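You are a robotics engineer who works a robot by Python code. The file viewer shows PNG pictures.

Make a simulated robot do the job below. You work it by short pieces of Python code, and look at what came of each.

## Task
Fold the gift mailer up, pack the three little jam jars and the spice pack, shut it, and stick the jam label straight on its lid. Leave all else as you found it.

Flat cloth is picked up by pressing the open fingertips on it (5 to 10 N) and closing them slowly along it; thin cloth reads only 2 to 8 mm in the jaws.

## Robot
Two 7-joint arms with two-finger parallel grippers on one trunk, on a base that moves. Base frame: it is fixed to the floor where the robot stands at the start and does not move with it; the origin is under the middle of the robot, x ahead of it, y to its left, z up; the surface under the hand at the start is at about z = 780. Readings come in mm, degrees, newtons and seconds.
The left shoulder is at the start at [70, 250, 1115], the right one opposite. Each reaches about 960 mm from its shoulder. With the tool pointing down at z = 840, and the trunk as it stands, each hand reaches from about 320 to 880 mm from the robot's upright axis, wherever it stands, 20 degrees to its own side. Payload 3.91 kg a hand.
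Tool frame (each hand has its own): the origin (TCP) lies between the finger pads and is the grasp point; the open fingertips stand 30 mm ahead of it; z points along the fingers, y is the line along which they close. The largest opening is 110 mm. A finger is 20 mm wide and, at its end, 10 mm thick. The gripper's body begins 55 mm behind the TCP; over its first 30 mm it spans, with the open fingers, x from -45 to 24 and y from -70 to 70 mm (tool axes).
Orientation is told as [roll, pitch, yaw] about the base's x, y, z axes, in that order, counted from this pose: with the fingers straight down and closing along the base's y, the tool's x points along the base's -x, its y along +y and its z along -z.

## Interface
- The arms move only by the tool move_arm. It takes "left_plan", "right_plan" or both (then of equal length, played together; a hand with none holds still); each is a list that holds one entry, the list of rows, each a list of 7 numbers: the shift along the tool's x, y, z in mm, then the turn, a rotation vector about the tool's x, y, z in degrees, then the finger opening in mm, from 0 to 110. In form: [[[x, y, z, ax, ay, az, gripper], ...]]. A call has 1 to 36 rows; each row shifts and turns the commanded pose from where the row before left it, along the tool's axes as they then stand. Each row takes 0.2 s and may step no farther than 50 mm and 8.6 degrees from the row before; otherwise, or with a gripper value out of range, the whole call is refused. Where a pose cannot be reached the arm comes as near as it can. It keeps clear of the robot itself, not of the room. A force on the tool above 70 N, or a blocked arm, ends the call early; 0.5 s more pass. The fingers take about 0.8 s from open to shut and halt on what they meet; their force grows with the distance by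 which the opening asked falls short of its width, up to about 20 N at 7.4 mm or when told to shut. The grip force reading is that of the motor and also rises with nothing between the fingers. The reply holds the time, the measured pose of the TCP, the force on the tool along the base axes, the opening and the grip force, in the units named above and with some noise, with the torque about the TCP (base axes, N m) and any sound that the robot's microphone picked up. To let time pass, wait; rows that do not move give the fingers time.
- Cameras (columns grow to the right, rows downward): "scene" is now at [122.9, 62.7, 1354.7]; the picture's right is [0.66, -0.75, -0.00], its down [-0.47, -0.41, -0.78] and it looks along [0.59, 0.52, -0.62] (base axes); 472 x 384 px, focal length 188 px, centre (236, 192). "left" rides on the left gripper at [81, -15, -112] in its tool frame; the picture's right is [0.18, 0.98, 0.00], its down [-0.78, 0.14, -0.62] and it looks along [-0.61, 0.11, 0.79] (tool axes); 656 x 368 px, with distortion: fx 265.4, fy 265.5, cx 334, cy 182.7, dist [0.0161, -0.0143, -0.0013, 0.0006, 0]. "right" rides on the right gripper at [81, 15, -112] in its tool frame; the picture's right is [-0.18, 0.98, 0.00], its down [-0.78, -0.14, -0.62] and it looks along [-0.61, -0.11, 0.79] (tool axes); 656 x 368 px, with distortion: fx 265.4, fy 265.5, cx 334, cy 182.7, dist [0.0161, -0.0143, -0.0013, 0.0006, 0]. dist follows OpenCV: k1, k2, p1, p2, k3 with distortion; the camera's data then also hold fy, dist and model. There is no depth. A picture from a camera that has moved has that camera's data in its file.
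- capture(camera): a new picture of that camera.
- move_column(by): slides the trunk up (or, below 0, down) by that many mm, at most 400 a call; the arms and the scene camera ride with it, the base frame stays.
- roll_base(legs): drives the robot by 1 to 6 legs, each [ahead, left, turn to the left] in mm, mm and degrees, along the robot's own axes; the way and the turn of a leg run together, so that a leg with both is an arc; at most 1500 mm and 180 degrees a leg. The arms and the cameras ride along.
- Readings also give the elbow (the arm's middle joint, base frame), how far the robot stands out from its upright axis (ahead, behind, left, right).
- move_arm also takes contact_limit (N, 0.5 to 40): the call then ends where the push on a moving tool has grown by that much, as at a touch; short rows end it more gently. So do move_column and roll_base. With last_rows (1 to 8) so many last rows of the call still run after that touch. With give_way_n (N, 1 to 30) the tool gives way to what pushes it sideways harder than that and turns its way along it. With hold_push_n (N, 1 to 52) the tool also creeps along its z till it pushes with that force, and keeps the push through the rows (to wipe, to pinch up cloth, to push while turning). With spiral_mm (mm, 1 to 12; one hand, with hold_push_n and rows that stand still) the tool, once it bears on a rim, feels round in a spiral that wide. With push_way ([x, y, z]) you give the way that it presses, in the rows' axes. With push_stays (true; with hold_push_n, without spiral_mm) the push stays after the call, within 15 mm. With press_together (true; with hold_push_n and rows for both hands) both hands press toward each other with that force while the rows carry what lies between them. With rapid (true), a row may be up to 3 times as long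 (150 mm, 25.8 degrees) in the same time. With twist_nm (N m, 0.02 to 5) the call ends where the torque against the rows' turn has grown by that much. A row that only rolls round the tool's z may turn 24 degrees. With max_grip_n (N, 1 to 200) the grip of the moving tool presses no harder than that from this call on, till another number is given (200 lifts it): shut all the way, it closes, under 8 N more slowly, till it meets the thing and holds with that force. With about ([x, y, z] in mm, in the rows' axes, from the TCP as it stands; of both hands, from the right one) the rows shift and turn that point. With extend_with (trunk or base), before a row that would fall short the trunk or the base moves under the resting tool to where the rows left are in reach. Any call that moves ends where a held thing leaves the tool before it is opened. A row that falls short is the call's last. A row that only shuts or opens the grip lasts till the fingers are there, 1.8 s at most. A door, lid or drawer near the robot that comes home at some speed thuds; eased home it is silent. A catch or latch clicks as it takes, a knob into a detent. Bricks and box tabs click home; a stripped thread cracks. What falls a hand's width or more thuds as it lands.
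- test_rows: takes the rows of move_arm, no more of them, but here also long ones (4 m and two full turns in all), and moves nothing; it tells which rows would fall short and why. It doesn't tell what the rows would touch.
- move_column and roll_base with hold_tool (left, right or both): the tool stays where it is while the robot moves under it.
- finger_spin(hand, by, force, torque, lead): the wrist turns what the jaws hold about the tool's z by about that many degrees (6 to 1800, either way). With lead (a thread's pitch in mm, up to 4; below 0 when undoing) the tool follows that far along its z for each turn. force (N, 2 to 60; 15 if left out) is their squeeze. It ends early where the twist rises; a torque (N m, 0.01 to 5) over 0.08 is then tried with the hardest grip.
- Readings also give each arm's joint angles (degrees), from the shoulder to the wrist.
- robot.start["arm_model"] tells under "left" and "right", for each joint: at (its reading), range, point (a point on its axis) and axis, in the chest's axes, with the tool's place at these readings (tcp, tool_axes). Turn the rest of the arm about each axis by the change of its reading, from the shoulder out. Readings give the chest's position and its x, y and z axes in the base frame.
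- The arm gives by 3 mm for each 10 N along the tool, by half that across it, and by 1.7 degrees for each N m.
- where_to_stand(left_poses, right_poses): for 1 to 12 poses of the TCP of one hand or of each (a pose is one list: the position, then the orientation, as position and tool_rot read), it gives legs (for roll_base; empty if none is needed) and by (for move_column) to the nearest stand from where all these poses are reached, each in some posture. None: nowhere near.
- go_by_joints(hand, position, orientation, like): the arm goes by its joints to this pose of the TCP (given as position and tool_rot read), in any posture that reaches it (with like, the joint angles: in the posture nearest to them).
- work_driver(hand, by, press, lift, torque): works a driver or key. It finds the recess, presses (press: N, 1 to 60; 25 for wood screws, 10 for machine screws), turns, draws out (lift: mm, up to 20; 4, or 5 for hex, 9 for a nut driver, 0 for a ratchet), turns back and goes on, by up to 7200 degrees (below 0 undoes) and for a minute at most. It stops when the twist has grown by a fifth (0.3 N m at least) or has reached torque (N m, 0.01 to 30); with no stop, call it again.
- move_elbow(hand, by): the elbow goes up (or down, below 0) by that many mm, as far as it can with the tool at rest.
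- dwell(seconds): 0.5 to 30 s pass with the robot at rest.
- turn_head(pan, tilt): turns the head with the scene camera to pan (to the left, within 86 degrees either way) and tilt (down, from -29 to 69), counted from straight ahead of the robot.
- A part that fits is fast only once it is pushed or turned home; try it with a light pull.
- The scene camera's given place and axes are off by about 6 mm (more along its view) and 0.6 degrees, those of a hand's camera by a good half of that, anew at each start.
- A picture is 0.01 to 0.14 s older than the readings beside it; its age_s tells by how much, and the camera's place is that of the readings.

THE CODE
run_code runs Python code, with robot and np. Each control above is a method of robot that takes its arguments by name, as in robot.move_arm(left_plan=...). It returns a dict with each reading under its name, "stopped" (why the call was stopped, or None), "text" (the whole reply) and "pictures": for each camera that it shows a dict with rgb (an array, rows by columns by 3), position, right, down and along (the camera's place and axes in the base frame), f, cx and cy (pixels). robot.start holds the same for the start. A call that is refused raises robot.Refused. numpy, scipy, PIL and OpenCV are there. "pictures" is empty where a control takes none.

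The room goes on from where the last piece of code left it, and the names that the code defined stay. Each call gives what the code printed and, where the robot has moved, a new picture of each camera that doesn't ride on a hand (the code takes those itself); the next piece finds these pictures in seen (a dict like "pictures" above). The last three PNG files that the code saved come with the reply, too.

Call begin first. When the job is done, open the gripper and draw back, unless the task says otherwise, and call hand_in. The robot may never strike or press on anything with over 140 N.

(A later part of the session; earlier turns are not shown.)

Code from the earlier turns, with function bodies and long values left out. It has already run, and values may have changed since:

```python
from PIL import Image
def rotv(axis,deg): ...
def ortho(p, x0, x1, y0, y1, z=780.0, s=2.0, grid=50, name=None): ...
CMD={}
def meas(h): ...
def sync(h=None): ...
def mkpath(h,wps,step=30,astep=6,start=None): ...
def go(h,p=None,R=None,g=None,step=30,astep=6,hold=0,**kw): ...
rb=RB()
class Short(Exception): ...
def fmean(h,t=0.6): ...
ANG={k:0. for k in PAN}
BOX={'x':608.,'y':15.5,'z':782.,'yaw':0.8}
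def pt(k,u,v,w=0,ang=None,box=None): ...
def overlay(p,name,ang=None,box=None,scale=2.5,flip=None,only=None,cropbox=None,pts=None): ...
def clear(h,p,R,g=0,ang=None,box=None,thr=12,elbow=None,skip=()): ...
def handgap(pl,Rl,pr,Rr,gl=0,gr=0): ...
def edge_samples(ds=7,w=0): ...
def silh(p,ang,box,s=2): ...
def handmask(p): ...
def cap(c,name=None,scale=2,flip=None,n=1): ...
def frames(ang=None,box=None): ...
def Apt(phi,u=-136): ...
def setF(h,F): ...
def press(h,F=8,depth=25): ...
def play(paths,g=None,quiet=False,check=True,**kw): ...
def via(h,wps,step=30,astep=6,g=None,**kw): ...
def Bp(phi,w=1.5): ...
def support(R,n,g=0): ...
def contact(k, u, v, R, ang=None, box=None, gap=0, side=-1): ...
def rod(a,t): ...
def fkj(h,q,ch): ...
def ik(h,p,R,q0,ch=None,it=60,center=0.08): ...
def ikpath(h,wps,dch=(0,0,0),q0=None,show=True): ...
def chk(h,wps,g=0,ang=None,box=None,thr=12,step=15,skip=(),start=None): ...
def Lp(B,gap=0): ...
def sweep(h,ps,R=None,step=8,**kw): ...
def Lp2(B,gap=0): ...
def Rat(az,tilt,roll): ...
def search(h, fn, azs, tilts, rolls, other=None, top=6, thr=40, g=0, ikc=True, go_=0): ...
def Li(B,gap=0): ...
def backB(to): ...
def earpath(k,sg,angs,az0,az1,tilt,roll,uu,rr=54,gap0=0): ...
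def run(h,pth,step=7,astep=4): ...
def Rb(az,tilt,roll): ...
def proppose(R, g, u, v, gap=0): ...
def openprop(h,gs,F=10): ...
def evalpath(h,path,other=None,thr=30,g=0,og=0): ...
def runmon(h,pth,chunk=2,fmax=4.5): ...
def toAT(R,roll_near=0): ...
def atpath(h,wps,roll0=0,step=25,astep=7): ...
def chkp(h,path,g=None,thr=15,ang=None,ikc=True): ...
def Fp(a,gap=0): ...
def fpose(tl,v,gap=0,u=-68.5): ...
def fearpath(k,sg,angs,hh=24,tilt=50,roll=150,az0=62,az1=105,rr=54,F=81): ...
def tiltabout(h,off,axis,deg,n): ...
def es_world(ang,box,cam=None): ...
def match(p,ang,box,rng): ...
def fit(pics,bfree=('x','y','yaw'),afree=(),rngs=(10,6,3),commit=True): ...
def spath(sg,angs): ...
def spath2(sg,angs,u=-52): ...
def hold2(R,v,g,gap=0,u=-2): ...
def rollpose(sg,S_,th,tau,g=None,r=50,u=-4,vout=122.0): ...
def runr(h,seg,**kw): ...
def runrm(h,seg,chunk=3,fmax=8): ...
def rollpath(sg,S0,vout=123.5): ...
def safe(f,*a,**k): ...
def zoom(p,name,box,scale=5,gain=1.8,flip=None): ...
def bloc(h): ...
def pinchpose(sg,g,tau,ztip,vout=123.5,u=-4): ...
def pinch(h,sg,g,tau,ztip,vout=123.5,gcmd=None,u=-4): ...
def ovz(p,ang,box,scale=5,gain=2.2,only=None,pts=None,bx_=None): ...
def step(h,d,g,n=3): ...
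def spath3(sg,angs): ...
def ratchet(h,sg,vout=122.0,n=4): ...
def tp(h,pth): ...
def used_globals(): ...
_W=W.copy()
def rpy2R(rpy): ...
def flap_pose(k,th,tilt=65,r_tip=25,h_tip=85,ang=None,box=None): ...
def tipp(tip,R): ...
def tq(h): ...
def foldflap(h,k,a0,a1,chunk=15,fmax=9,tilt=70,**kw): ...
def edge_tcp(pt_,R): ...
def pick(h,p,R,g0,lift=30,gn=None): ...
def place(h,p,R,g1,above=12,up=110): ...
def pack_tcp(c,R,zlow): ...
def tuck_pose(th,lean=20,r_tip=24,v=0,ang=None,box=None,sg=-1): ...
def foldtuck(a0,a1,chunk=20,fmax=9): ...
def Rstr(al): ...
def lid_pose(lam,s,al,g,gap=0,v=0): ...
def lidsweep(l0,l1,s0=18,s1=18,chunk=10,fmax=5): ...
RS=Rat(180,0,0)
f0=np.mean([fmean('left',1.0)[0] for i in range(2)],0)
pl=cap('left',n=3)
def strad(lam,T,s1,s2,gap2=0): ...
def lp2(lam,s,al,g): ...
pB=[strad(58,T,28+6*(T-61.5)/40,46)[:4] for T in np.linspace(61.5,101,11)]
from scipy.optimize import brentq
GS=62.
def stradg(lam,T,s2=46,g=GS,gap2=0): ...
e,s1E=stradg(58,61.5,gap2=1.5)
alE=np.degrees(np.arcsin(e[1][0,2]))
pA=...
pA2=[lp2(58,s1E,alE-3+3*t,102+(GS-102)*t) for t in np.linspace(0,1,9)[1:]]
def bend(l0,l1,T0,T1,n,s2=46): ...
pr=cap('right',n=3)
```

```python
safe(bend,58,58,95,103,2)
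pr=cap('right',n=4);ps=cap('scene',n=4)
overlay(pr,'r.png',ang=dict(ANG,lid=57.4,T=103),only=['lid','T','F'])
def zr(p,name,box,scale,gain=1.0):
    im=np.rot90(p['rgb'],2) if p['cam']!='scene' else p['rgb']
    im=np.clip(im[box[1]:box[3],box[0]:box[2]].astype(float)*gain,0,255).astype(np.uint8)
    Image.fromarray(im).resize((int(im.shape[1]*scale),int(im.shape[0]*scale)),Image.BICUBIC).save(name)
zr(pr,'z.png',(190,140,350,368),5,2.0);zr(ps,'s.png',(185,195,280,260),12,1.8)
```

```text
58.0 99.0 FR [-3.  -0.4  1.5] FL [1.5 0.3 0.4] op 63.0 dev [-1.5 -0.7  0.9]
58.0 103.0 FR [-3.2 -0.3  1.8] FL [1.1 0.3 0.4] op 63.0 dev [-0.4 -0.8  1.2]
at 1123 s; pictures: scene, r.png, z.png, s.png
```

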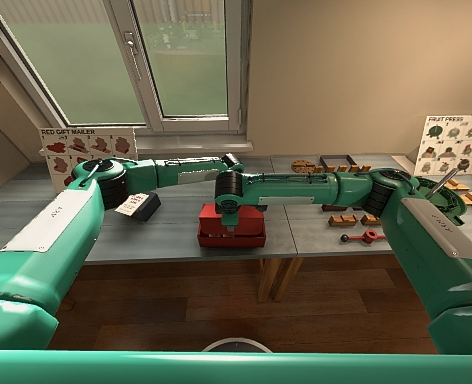

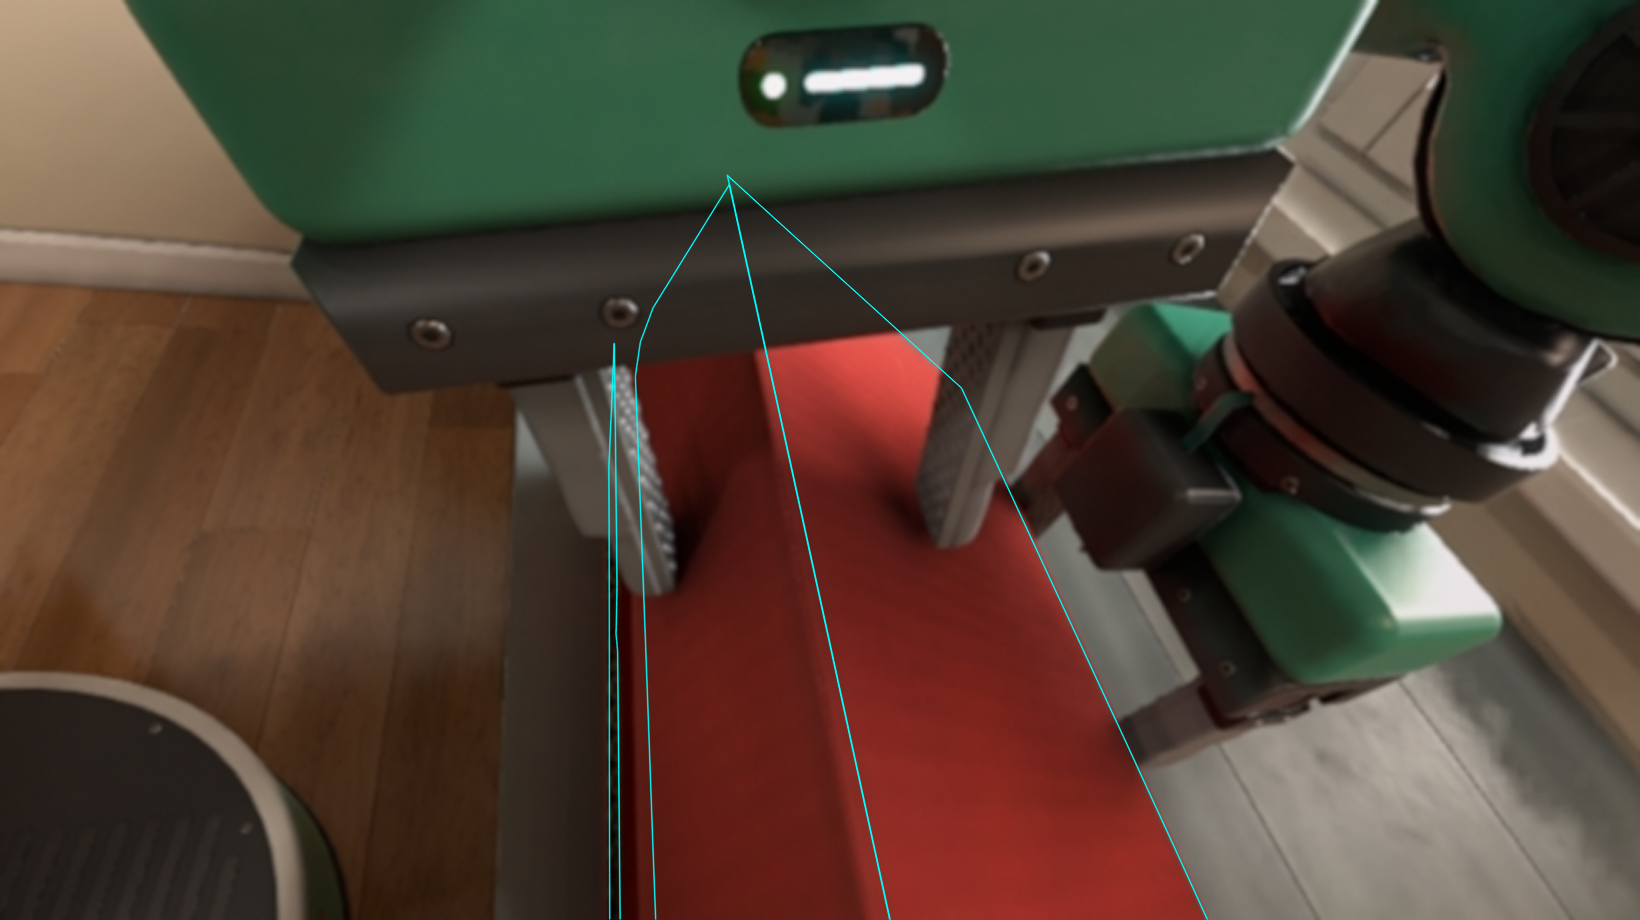

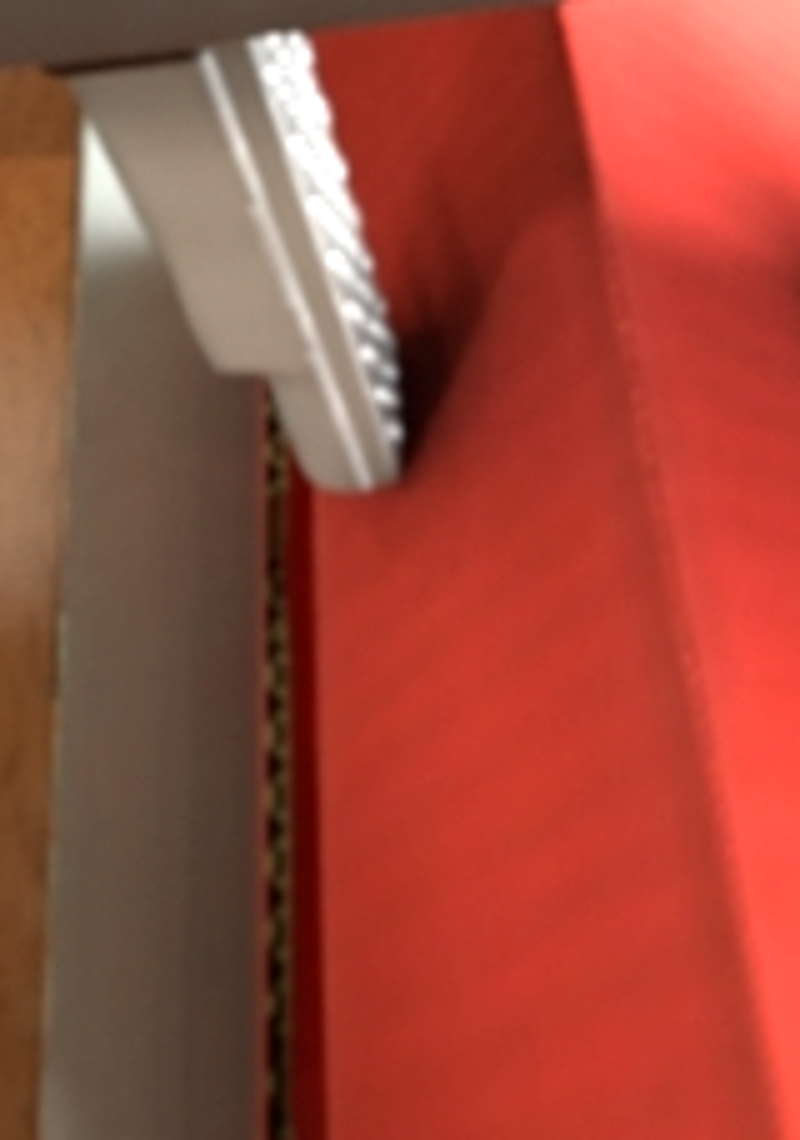

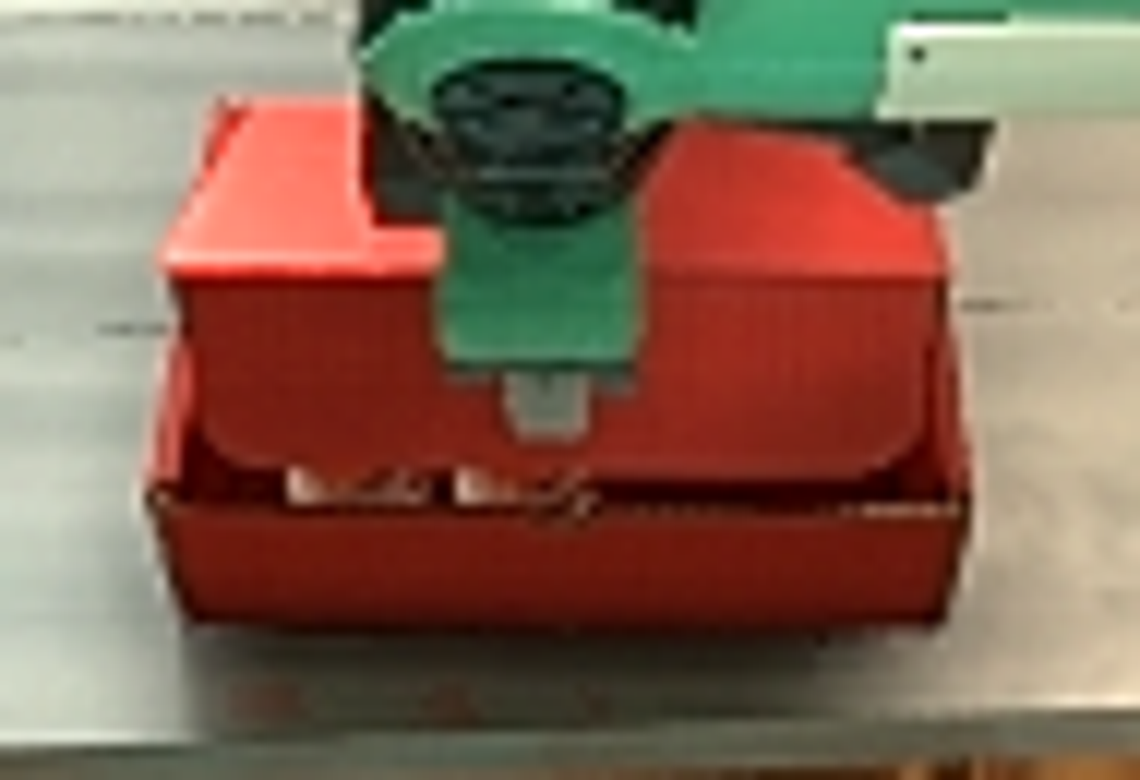

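```python
safe(bend,58,61.5,103,103,2)
pr=cap('right',n=4);ps=cap('scene',n=4)
zr(pr,'z.png',(190,140,350,368),5,2.0);zr(ps,'s.png',(185,195,280,260),12,1.8)
print(pr['position'])
```

```text
59.8 103.0 FR [-3.2 -0.1  2.2] FL [1.4 0.  0.2] op 62.9 dev [-0.2 -0.5  0.3]
61.5 103.0 FR [-2.3 -0.   1.4] FL [1.2 0.3 0.5] op 62.9 dev [-0.8 -0.4 -0.4]
[ 480.5  -55.7 1024.9]
at 1126 s; pictures: scene, z.png, s.png
```

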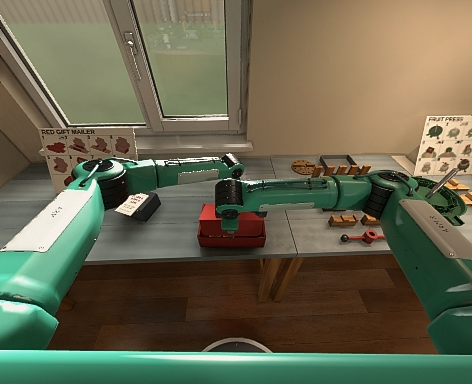

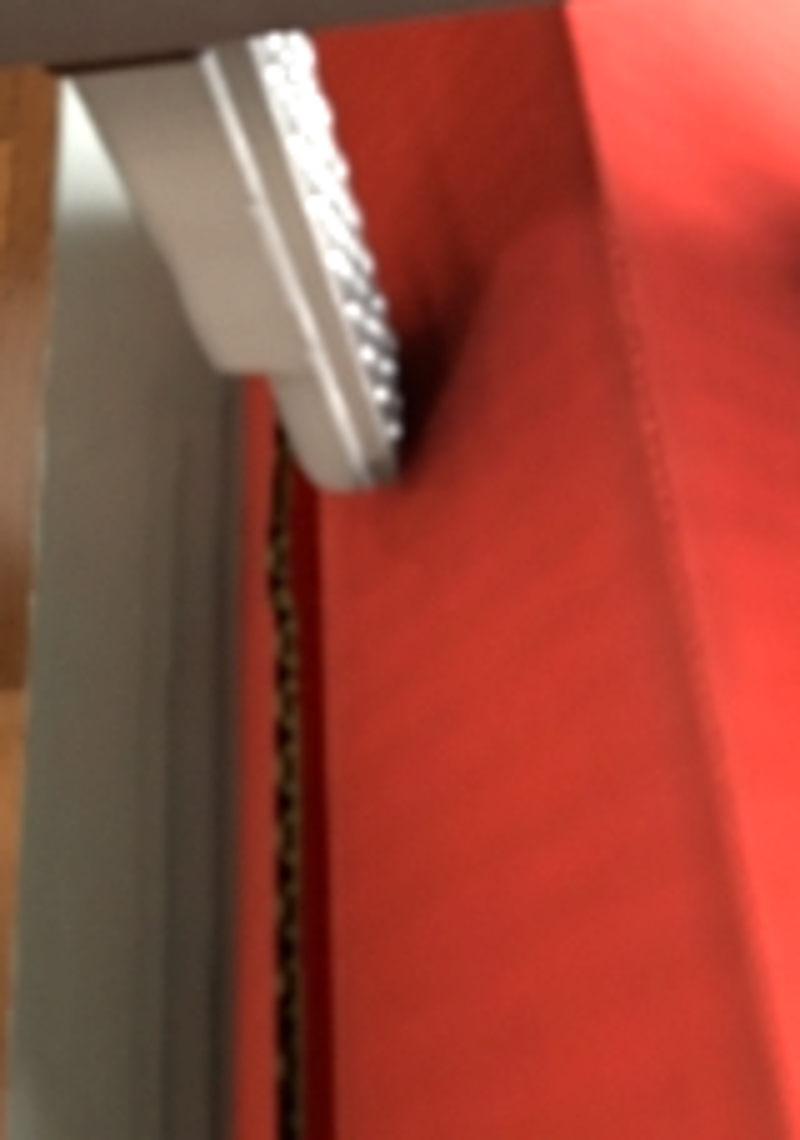

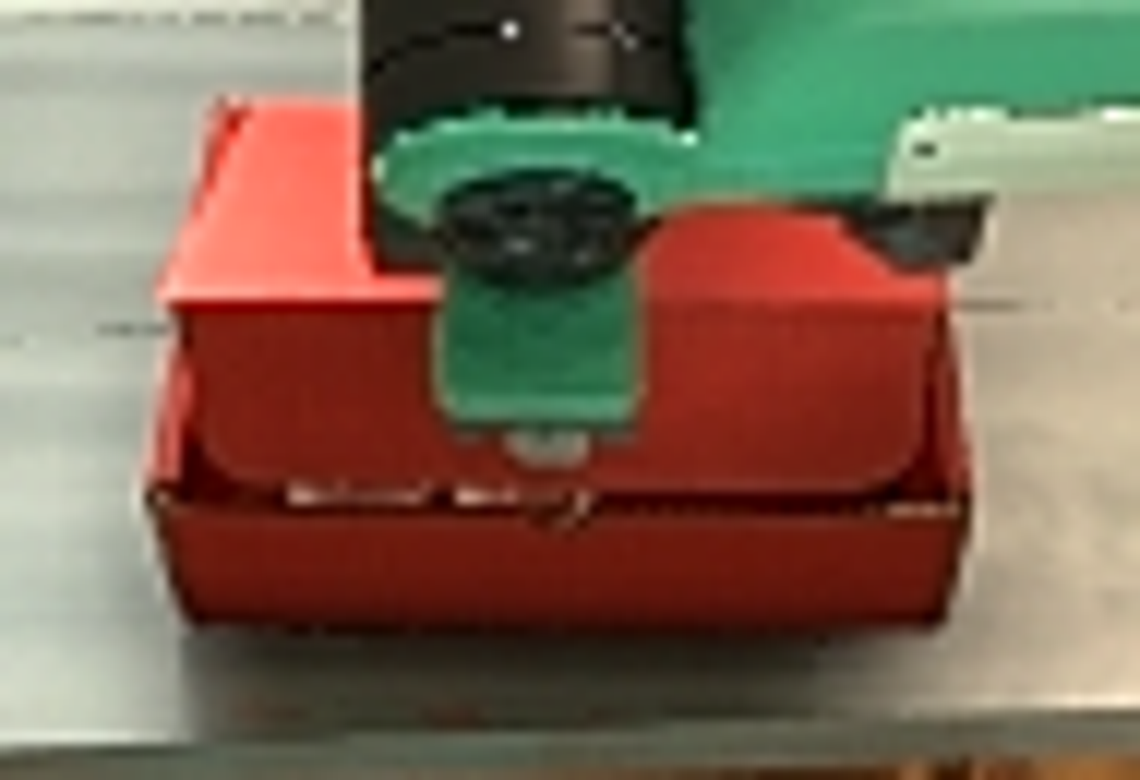

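```python
safe(bend,61.5,68,103,102.5,4)
pr=cap('right',n=4);ps=cap('scene',n=4)
zr(pr,'z.png',(190,140,350,368),5,2.0);zr(ps,'s.png',(185,195,280,260),12,1.8)
e,s1=stradg(68,102.5);print(s1,np.degrees(np.arcsin(e[1][0,2])),e[4],clear('right',e[0],e[1],GS,e[3],thr=15))
```

```text
63.1 102.9 FR [-1.9 -0.2  1.5] FL [1.4 0.  0.3] op 62.9 dev [-0.6  0.5  1.7]
64.8 102.8 FR [-1.9 -0.   1.2] FL [ 1.1  0.1 -0.3] op 62.1 dev [-0.9  0.8  0.1]
66.4 102.6 FR [-1.2 -0.5  1.6] FL [0.6 0.2 0.4] op 62.2 dev [-1.3  0.1 -1.1]
68.0 102.5 FR [-1.2 -0.   1.8] FL [ 1.6  0.3 -0. ] op 62.1 dev [-0.1  0.1  1.1]
49.23374026312747 26.918764265342475 [511.7  33.5 845.1] {'f+/F': 4, 'f+/T': 0, 'f-/lid': -1}
at 1133 s; pictures: scene, z.png, s.png
```

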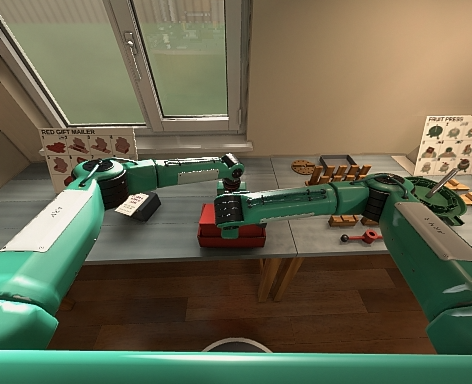

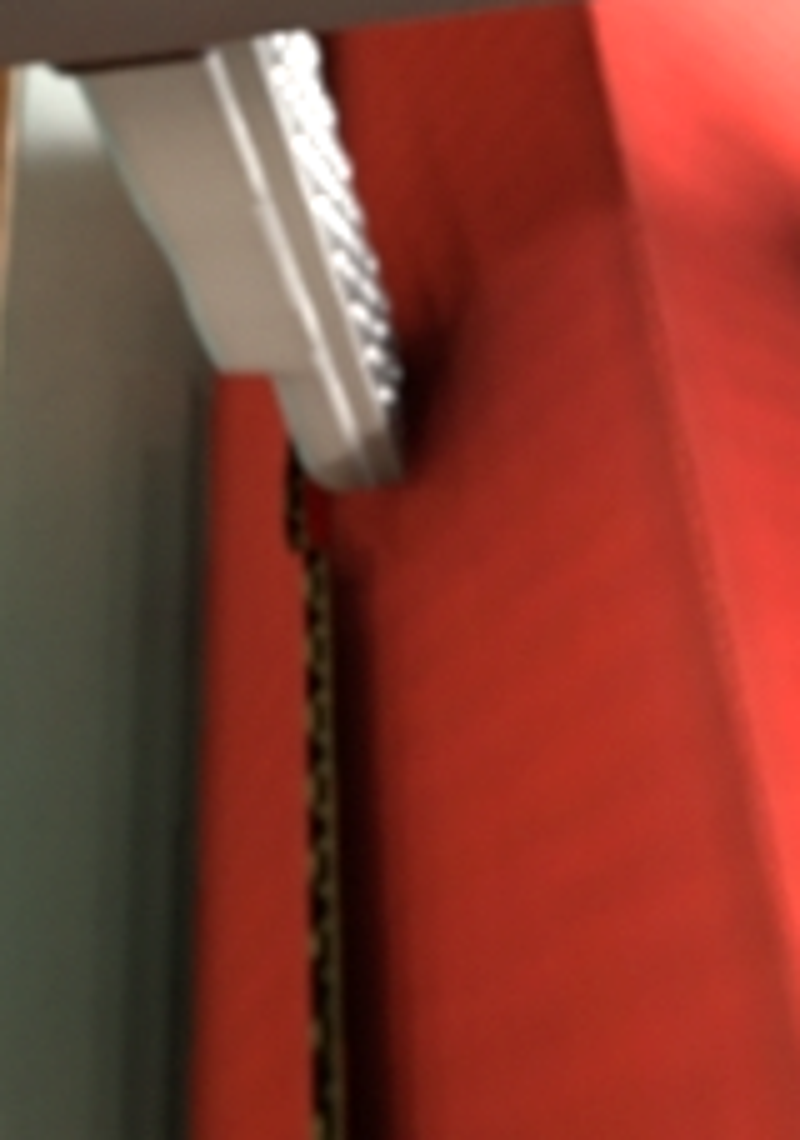

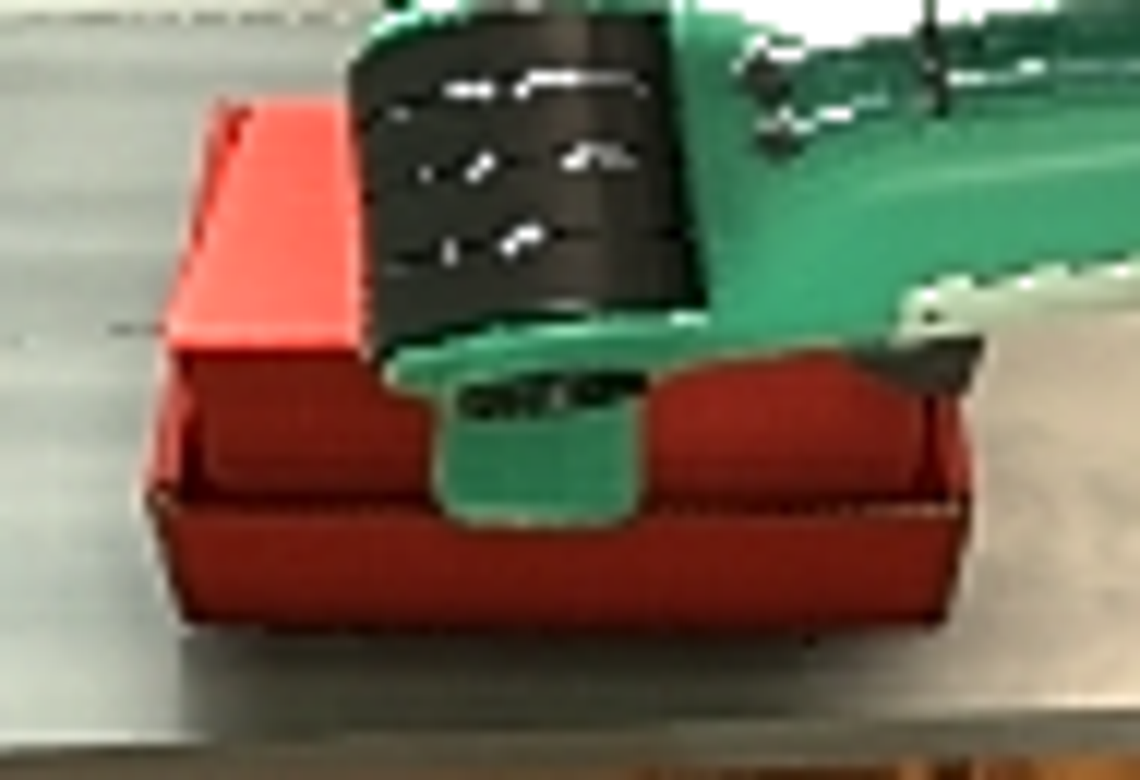

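```python
pth=[lp2(68+3*t,49.2,26.9-24*t,GS)[:2] for t in np.linspace(0,1,11)[1:]]
safe(play,{'right':pth},check=False)
print(tq('right')[0],tq('left')[0])
pr=cap('right',n=2);zr(pr,'z0.png',(150,130,420,368),4,1.8)
prev=71
for lam_ in (75,79,83,86,88,90):
    pth=[lp2(t,49.2,2.9-5*(t-71)/19,GS)[:2] for t in np.linspace(prev,lam_,4)[1:]];prev=lam_
    play({'right':pth},quiet=True,check=False)
    f,m=tq('right');print(lam_,f.round(1),'tip z',round(meas('right')[0][2]-30,1))
    if f[2]>7: break
pr=cap('right',n=2);zr(pr,'z.png',(150,130,420,368),4,1.8);ps=cap('scene',n=4);zr(ps,'s.png',(185,195,280,260),12,1.8)
```

```text
R p=[535.8  33.5 918.9] rpy=[-2.9 -0.2 89.9] F=[ 0.7 -0.4  0.9] op=61.4 g=0.1 J=[ 77  16 -88 100  74 -90  -6] el=[ 458 -333 1114]
[0.  0.2 0.7] [ 0.5 -0.2  0.2]
75 [ 0.1 -0.1  2.3] tip z 882.3
79 [ 0.5 -0.6  2.3] tip z 877.1
83 [ 1.  -0.3  1.4] tip z 870.0
86 [-0.5 -0.   2.1] tip z 865.9
88 [-0.3 -0.8  1.2] tip z 862.3
90 [-0.1 -0.5  1.8] tip z 858.6
at 1145 s; pictures: scene, z0.png, z.png, s.png
```

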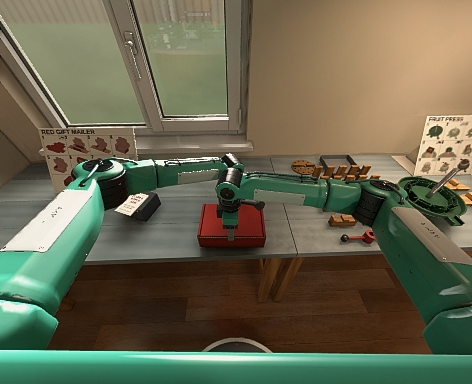

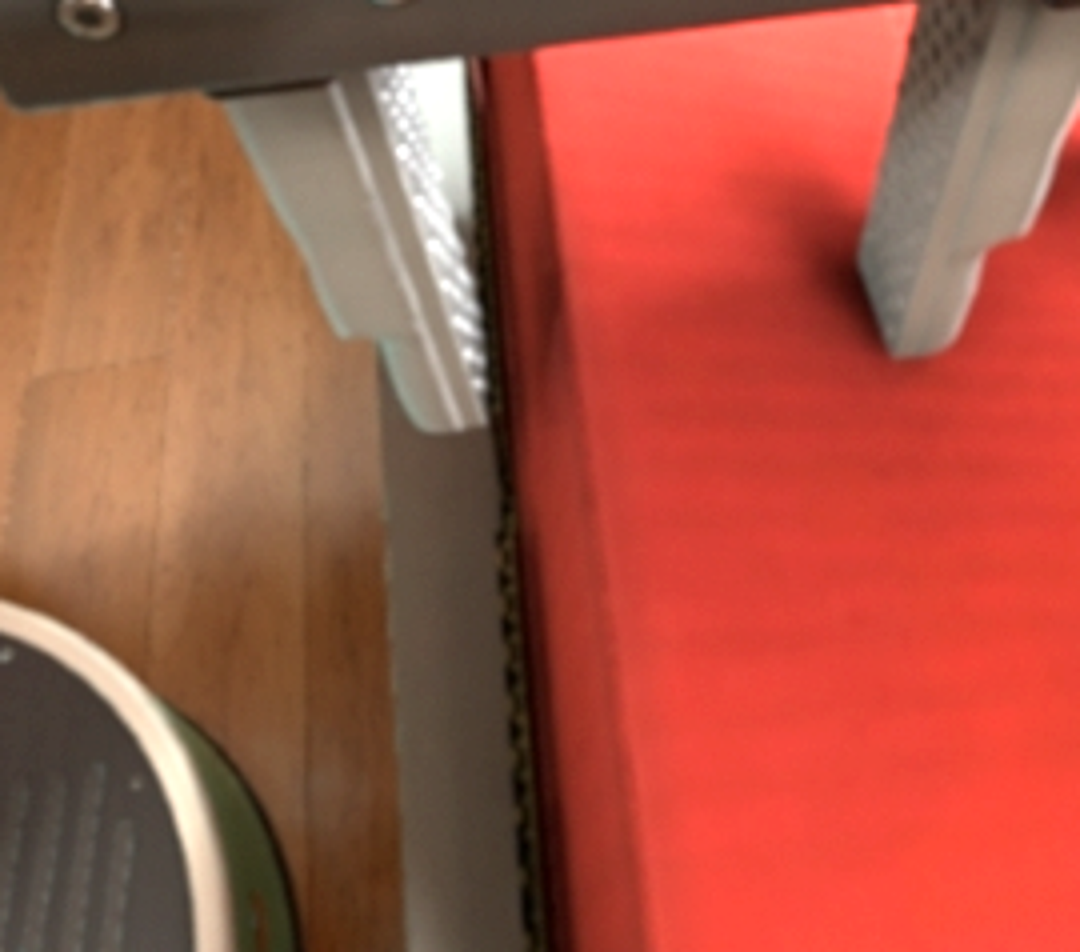

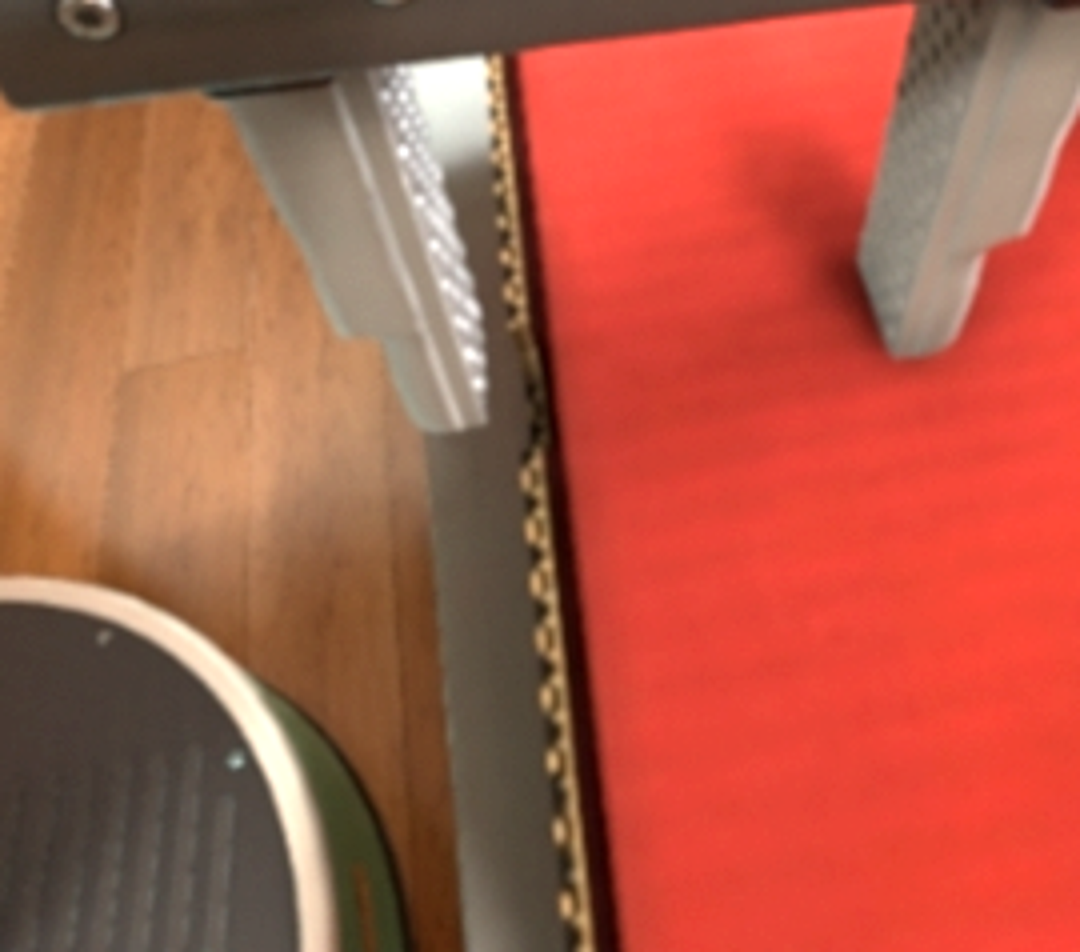

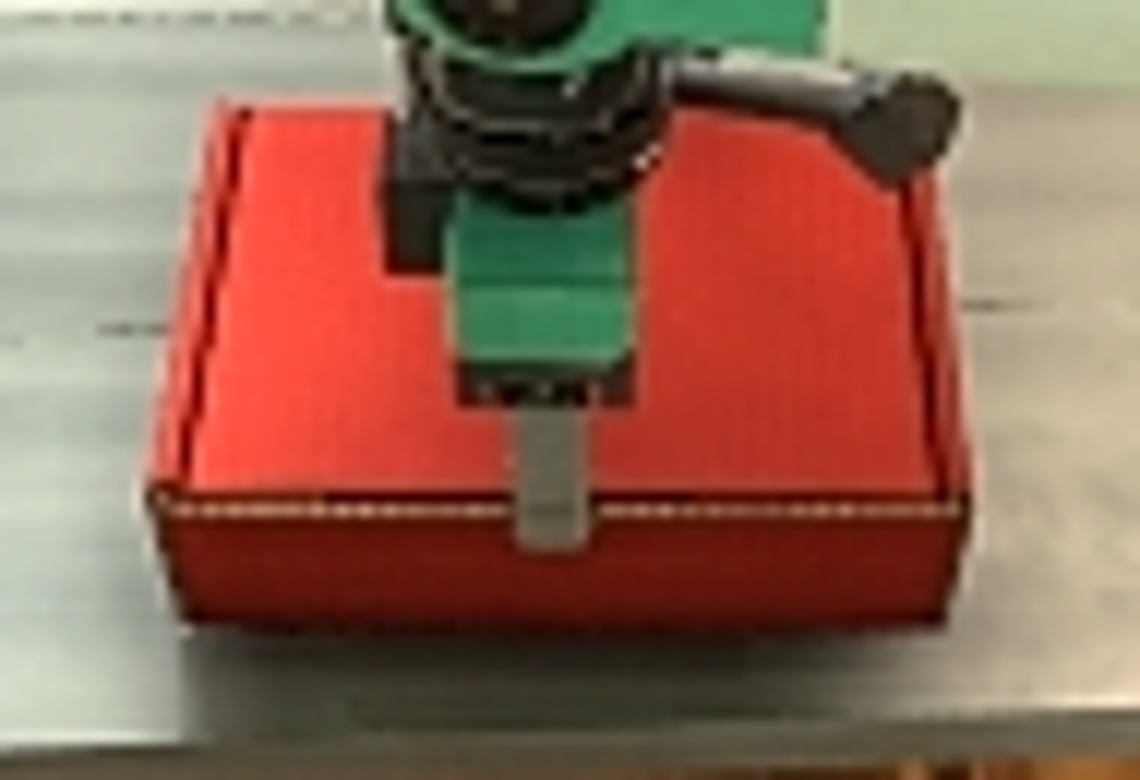

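```python
for i in range(9):
    r=go('right',CMD['right'][0]+[0,0,-1],quiet=True,check=False)
    f,p_=fmean('right',0.7);print(round(p_[2]-30,1),f.round(1))
    if f[2]>6: break
rb.dwell(seconds=5)
pr=cap('right',n=2);zr(pr,'z0.png',(150,130,420,368),4,1.8)
for i in range(6):
    r=go('right',CMD['right'][0]+[0,0,-0+2],quiet=True,check=False)
    f,p_=fmean('right',0.7);print('up',round(p_[2]-30,1),f.round(1))
safe(go,'right',CMD['right'][0]+[0,0,30],step=6)
pr=cap('right',n=2);zr(pr,'z.png',(150,130,420,368),4,1.8);ps=cap('scene',n=4);zr(ps,'s.png',(185,195,280,260),12,1.8)
```

```text
858.0 [-0.3 -0.2  1.3]
857.6 [-0.4 -0.5  1.5]
856.7 [-0.5 -0.5  3.5]
856.6 [-1.2 -0.7  4.4]
856.4 [-1. -1.  7.]
up 856.8 [-1.  -0.5  3.4]
up 857.3 [-0.3 -0.1  0.5]
up 859.6 [-0.3 -0.  -0.3]
up 860.7 [ 0.1 -0.3 -0.1]
up 863.2 [ 0.   0.3 -0.2]
up 865.0 [-0.3  0.1 -0. ]
R p=[531.6  32.7 924.7] rpy=[ 2.4  0.  89.8] F=[-0.7  0.8  0.5] op=61.3 g=0.1 J=[ 76  16 -86  98  79 -92  -8] el=[ 458 -327 1112]
at 1164 s; pictures: scene, z0.png, z.png, s.png
```

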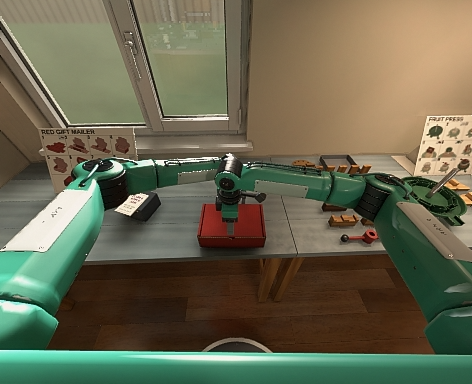

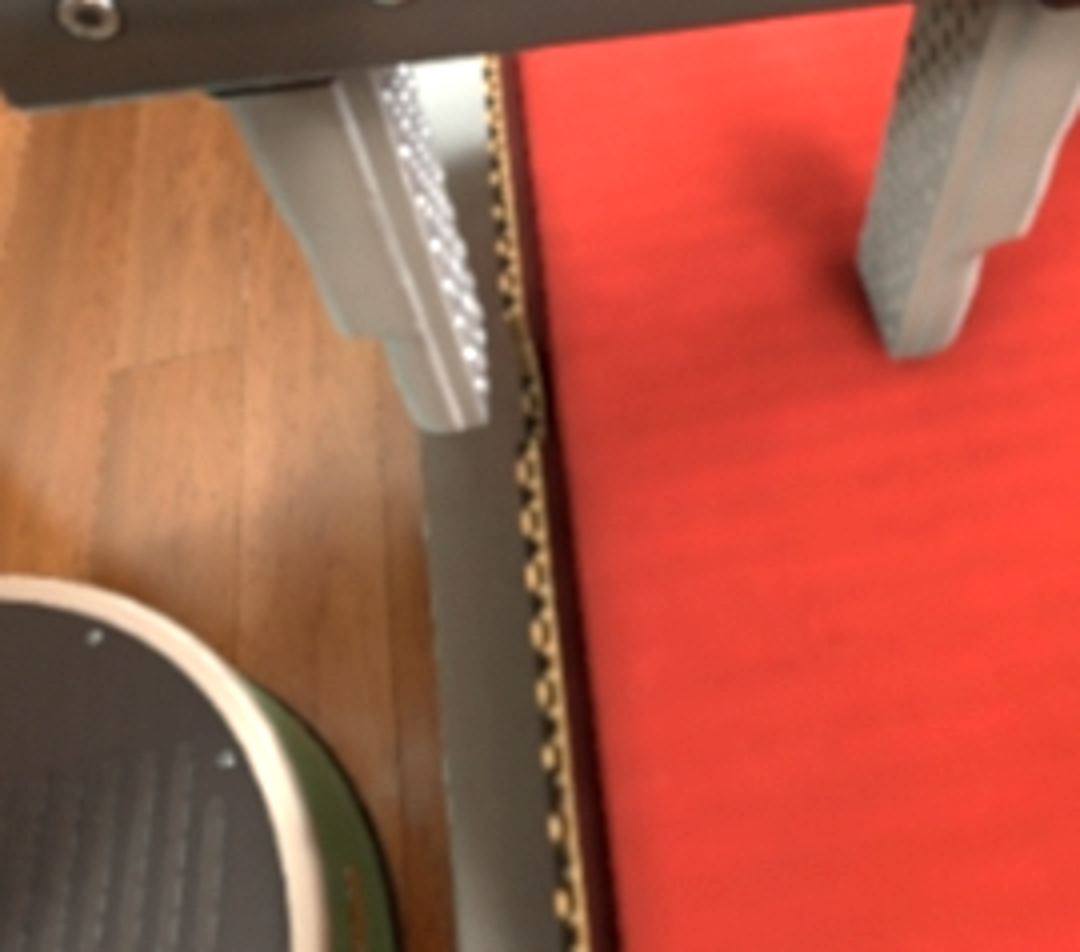

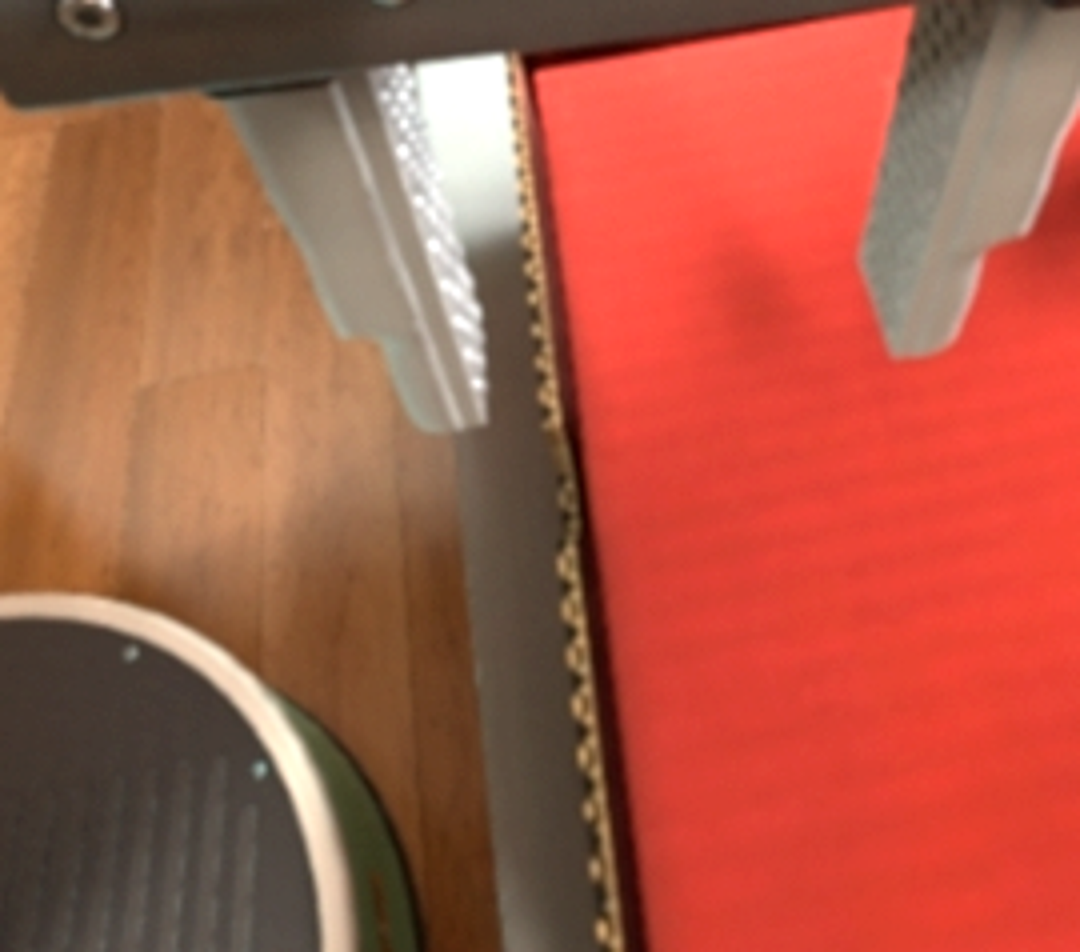

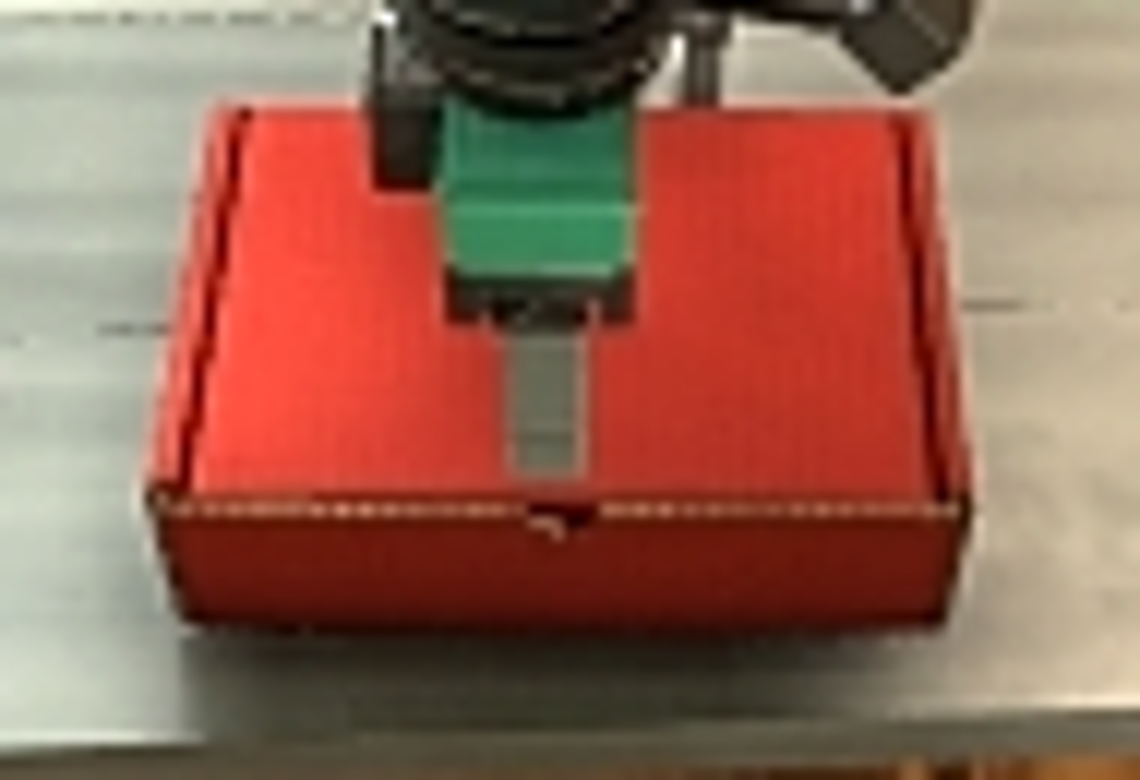

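```python
sync();ANG.update(lid=89.8,T=89)
pthL=mkpath('left',[([705,36,850],None),([715,60,930],None),([700,230,970],Rat(-110,0,0)),([600,380,990],Rat(-50,0,0)),([600,455,975],Rat(-20,10,0))],step=25)
pthR=mkpath('right',[([520,-40,960],None),([520,-200,990],Rat(70,25,0))],step=12)
chkp('left',pthL,80,25);chkp('right',pthR,62,25)
safe(play,{'left':pthL,'right':pthR},{'left':110,'right':110});sync()
LV1=cap('left','l.png',n=4);pr=cap('right','r.png',n=2)
a=ortho(LV1,580,790,340,550,z=850,s=5,grid=20,name='o.png')
```

```text
chk left {'f+/B': 14, 'f+/lid': 15, 'f-/B': 14, 'f-/lid': 14, 'hand': 41}
   ik worst 0.0 end [ 85  71 -89 100  86 -76  10] [ 233  628 1191] min elbow z 1136
chk right {'hand': 26}
   ik worst 0.0 end [ 76  62 -80 122  88 -67 -11] [ 284 -586 1155] min elbow z 1118
L p=[600.4 456.  975.2] rpy=[  0.3  -9.8 -20. ] F=[-0.8 -0.3 -0.4] op=110.1 g=0.1 J=[ 89  70 -96  99  86 -74  10] el=[ 236  630 1206]
R p=[ 520.9 -199.2  989.1] rpy=[ -0.3 -25.3  70.1] F=[ 0.9  0.5 -0.3] op=109.9 g=0.1 J=[ 68  61 -71 122  85 -70 -12] el=[ 280 -580 1135]
at 1171 s; pictures: scene, l.png, r.png, o.png
```

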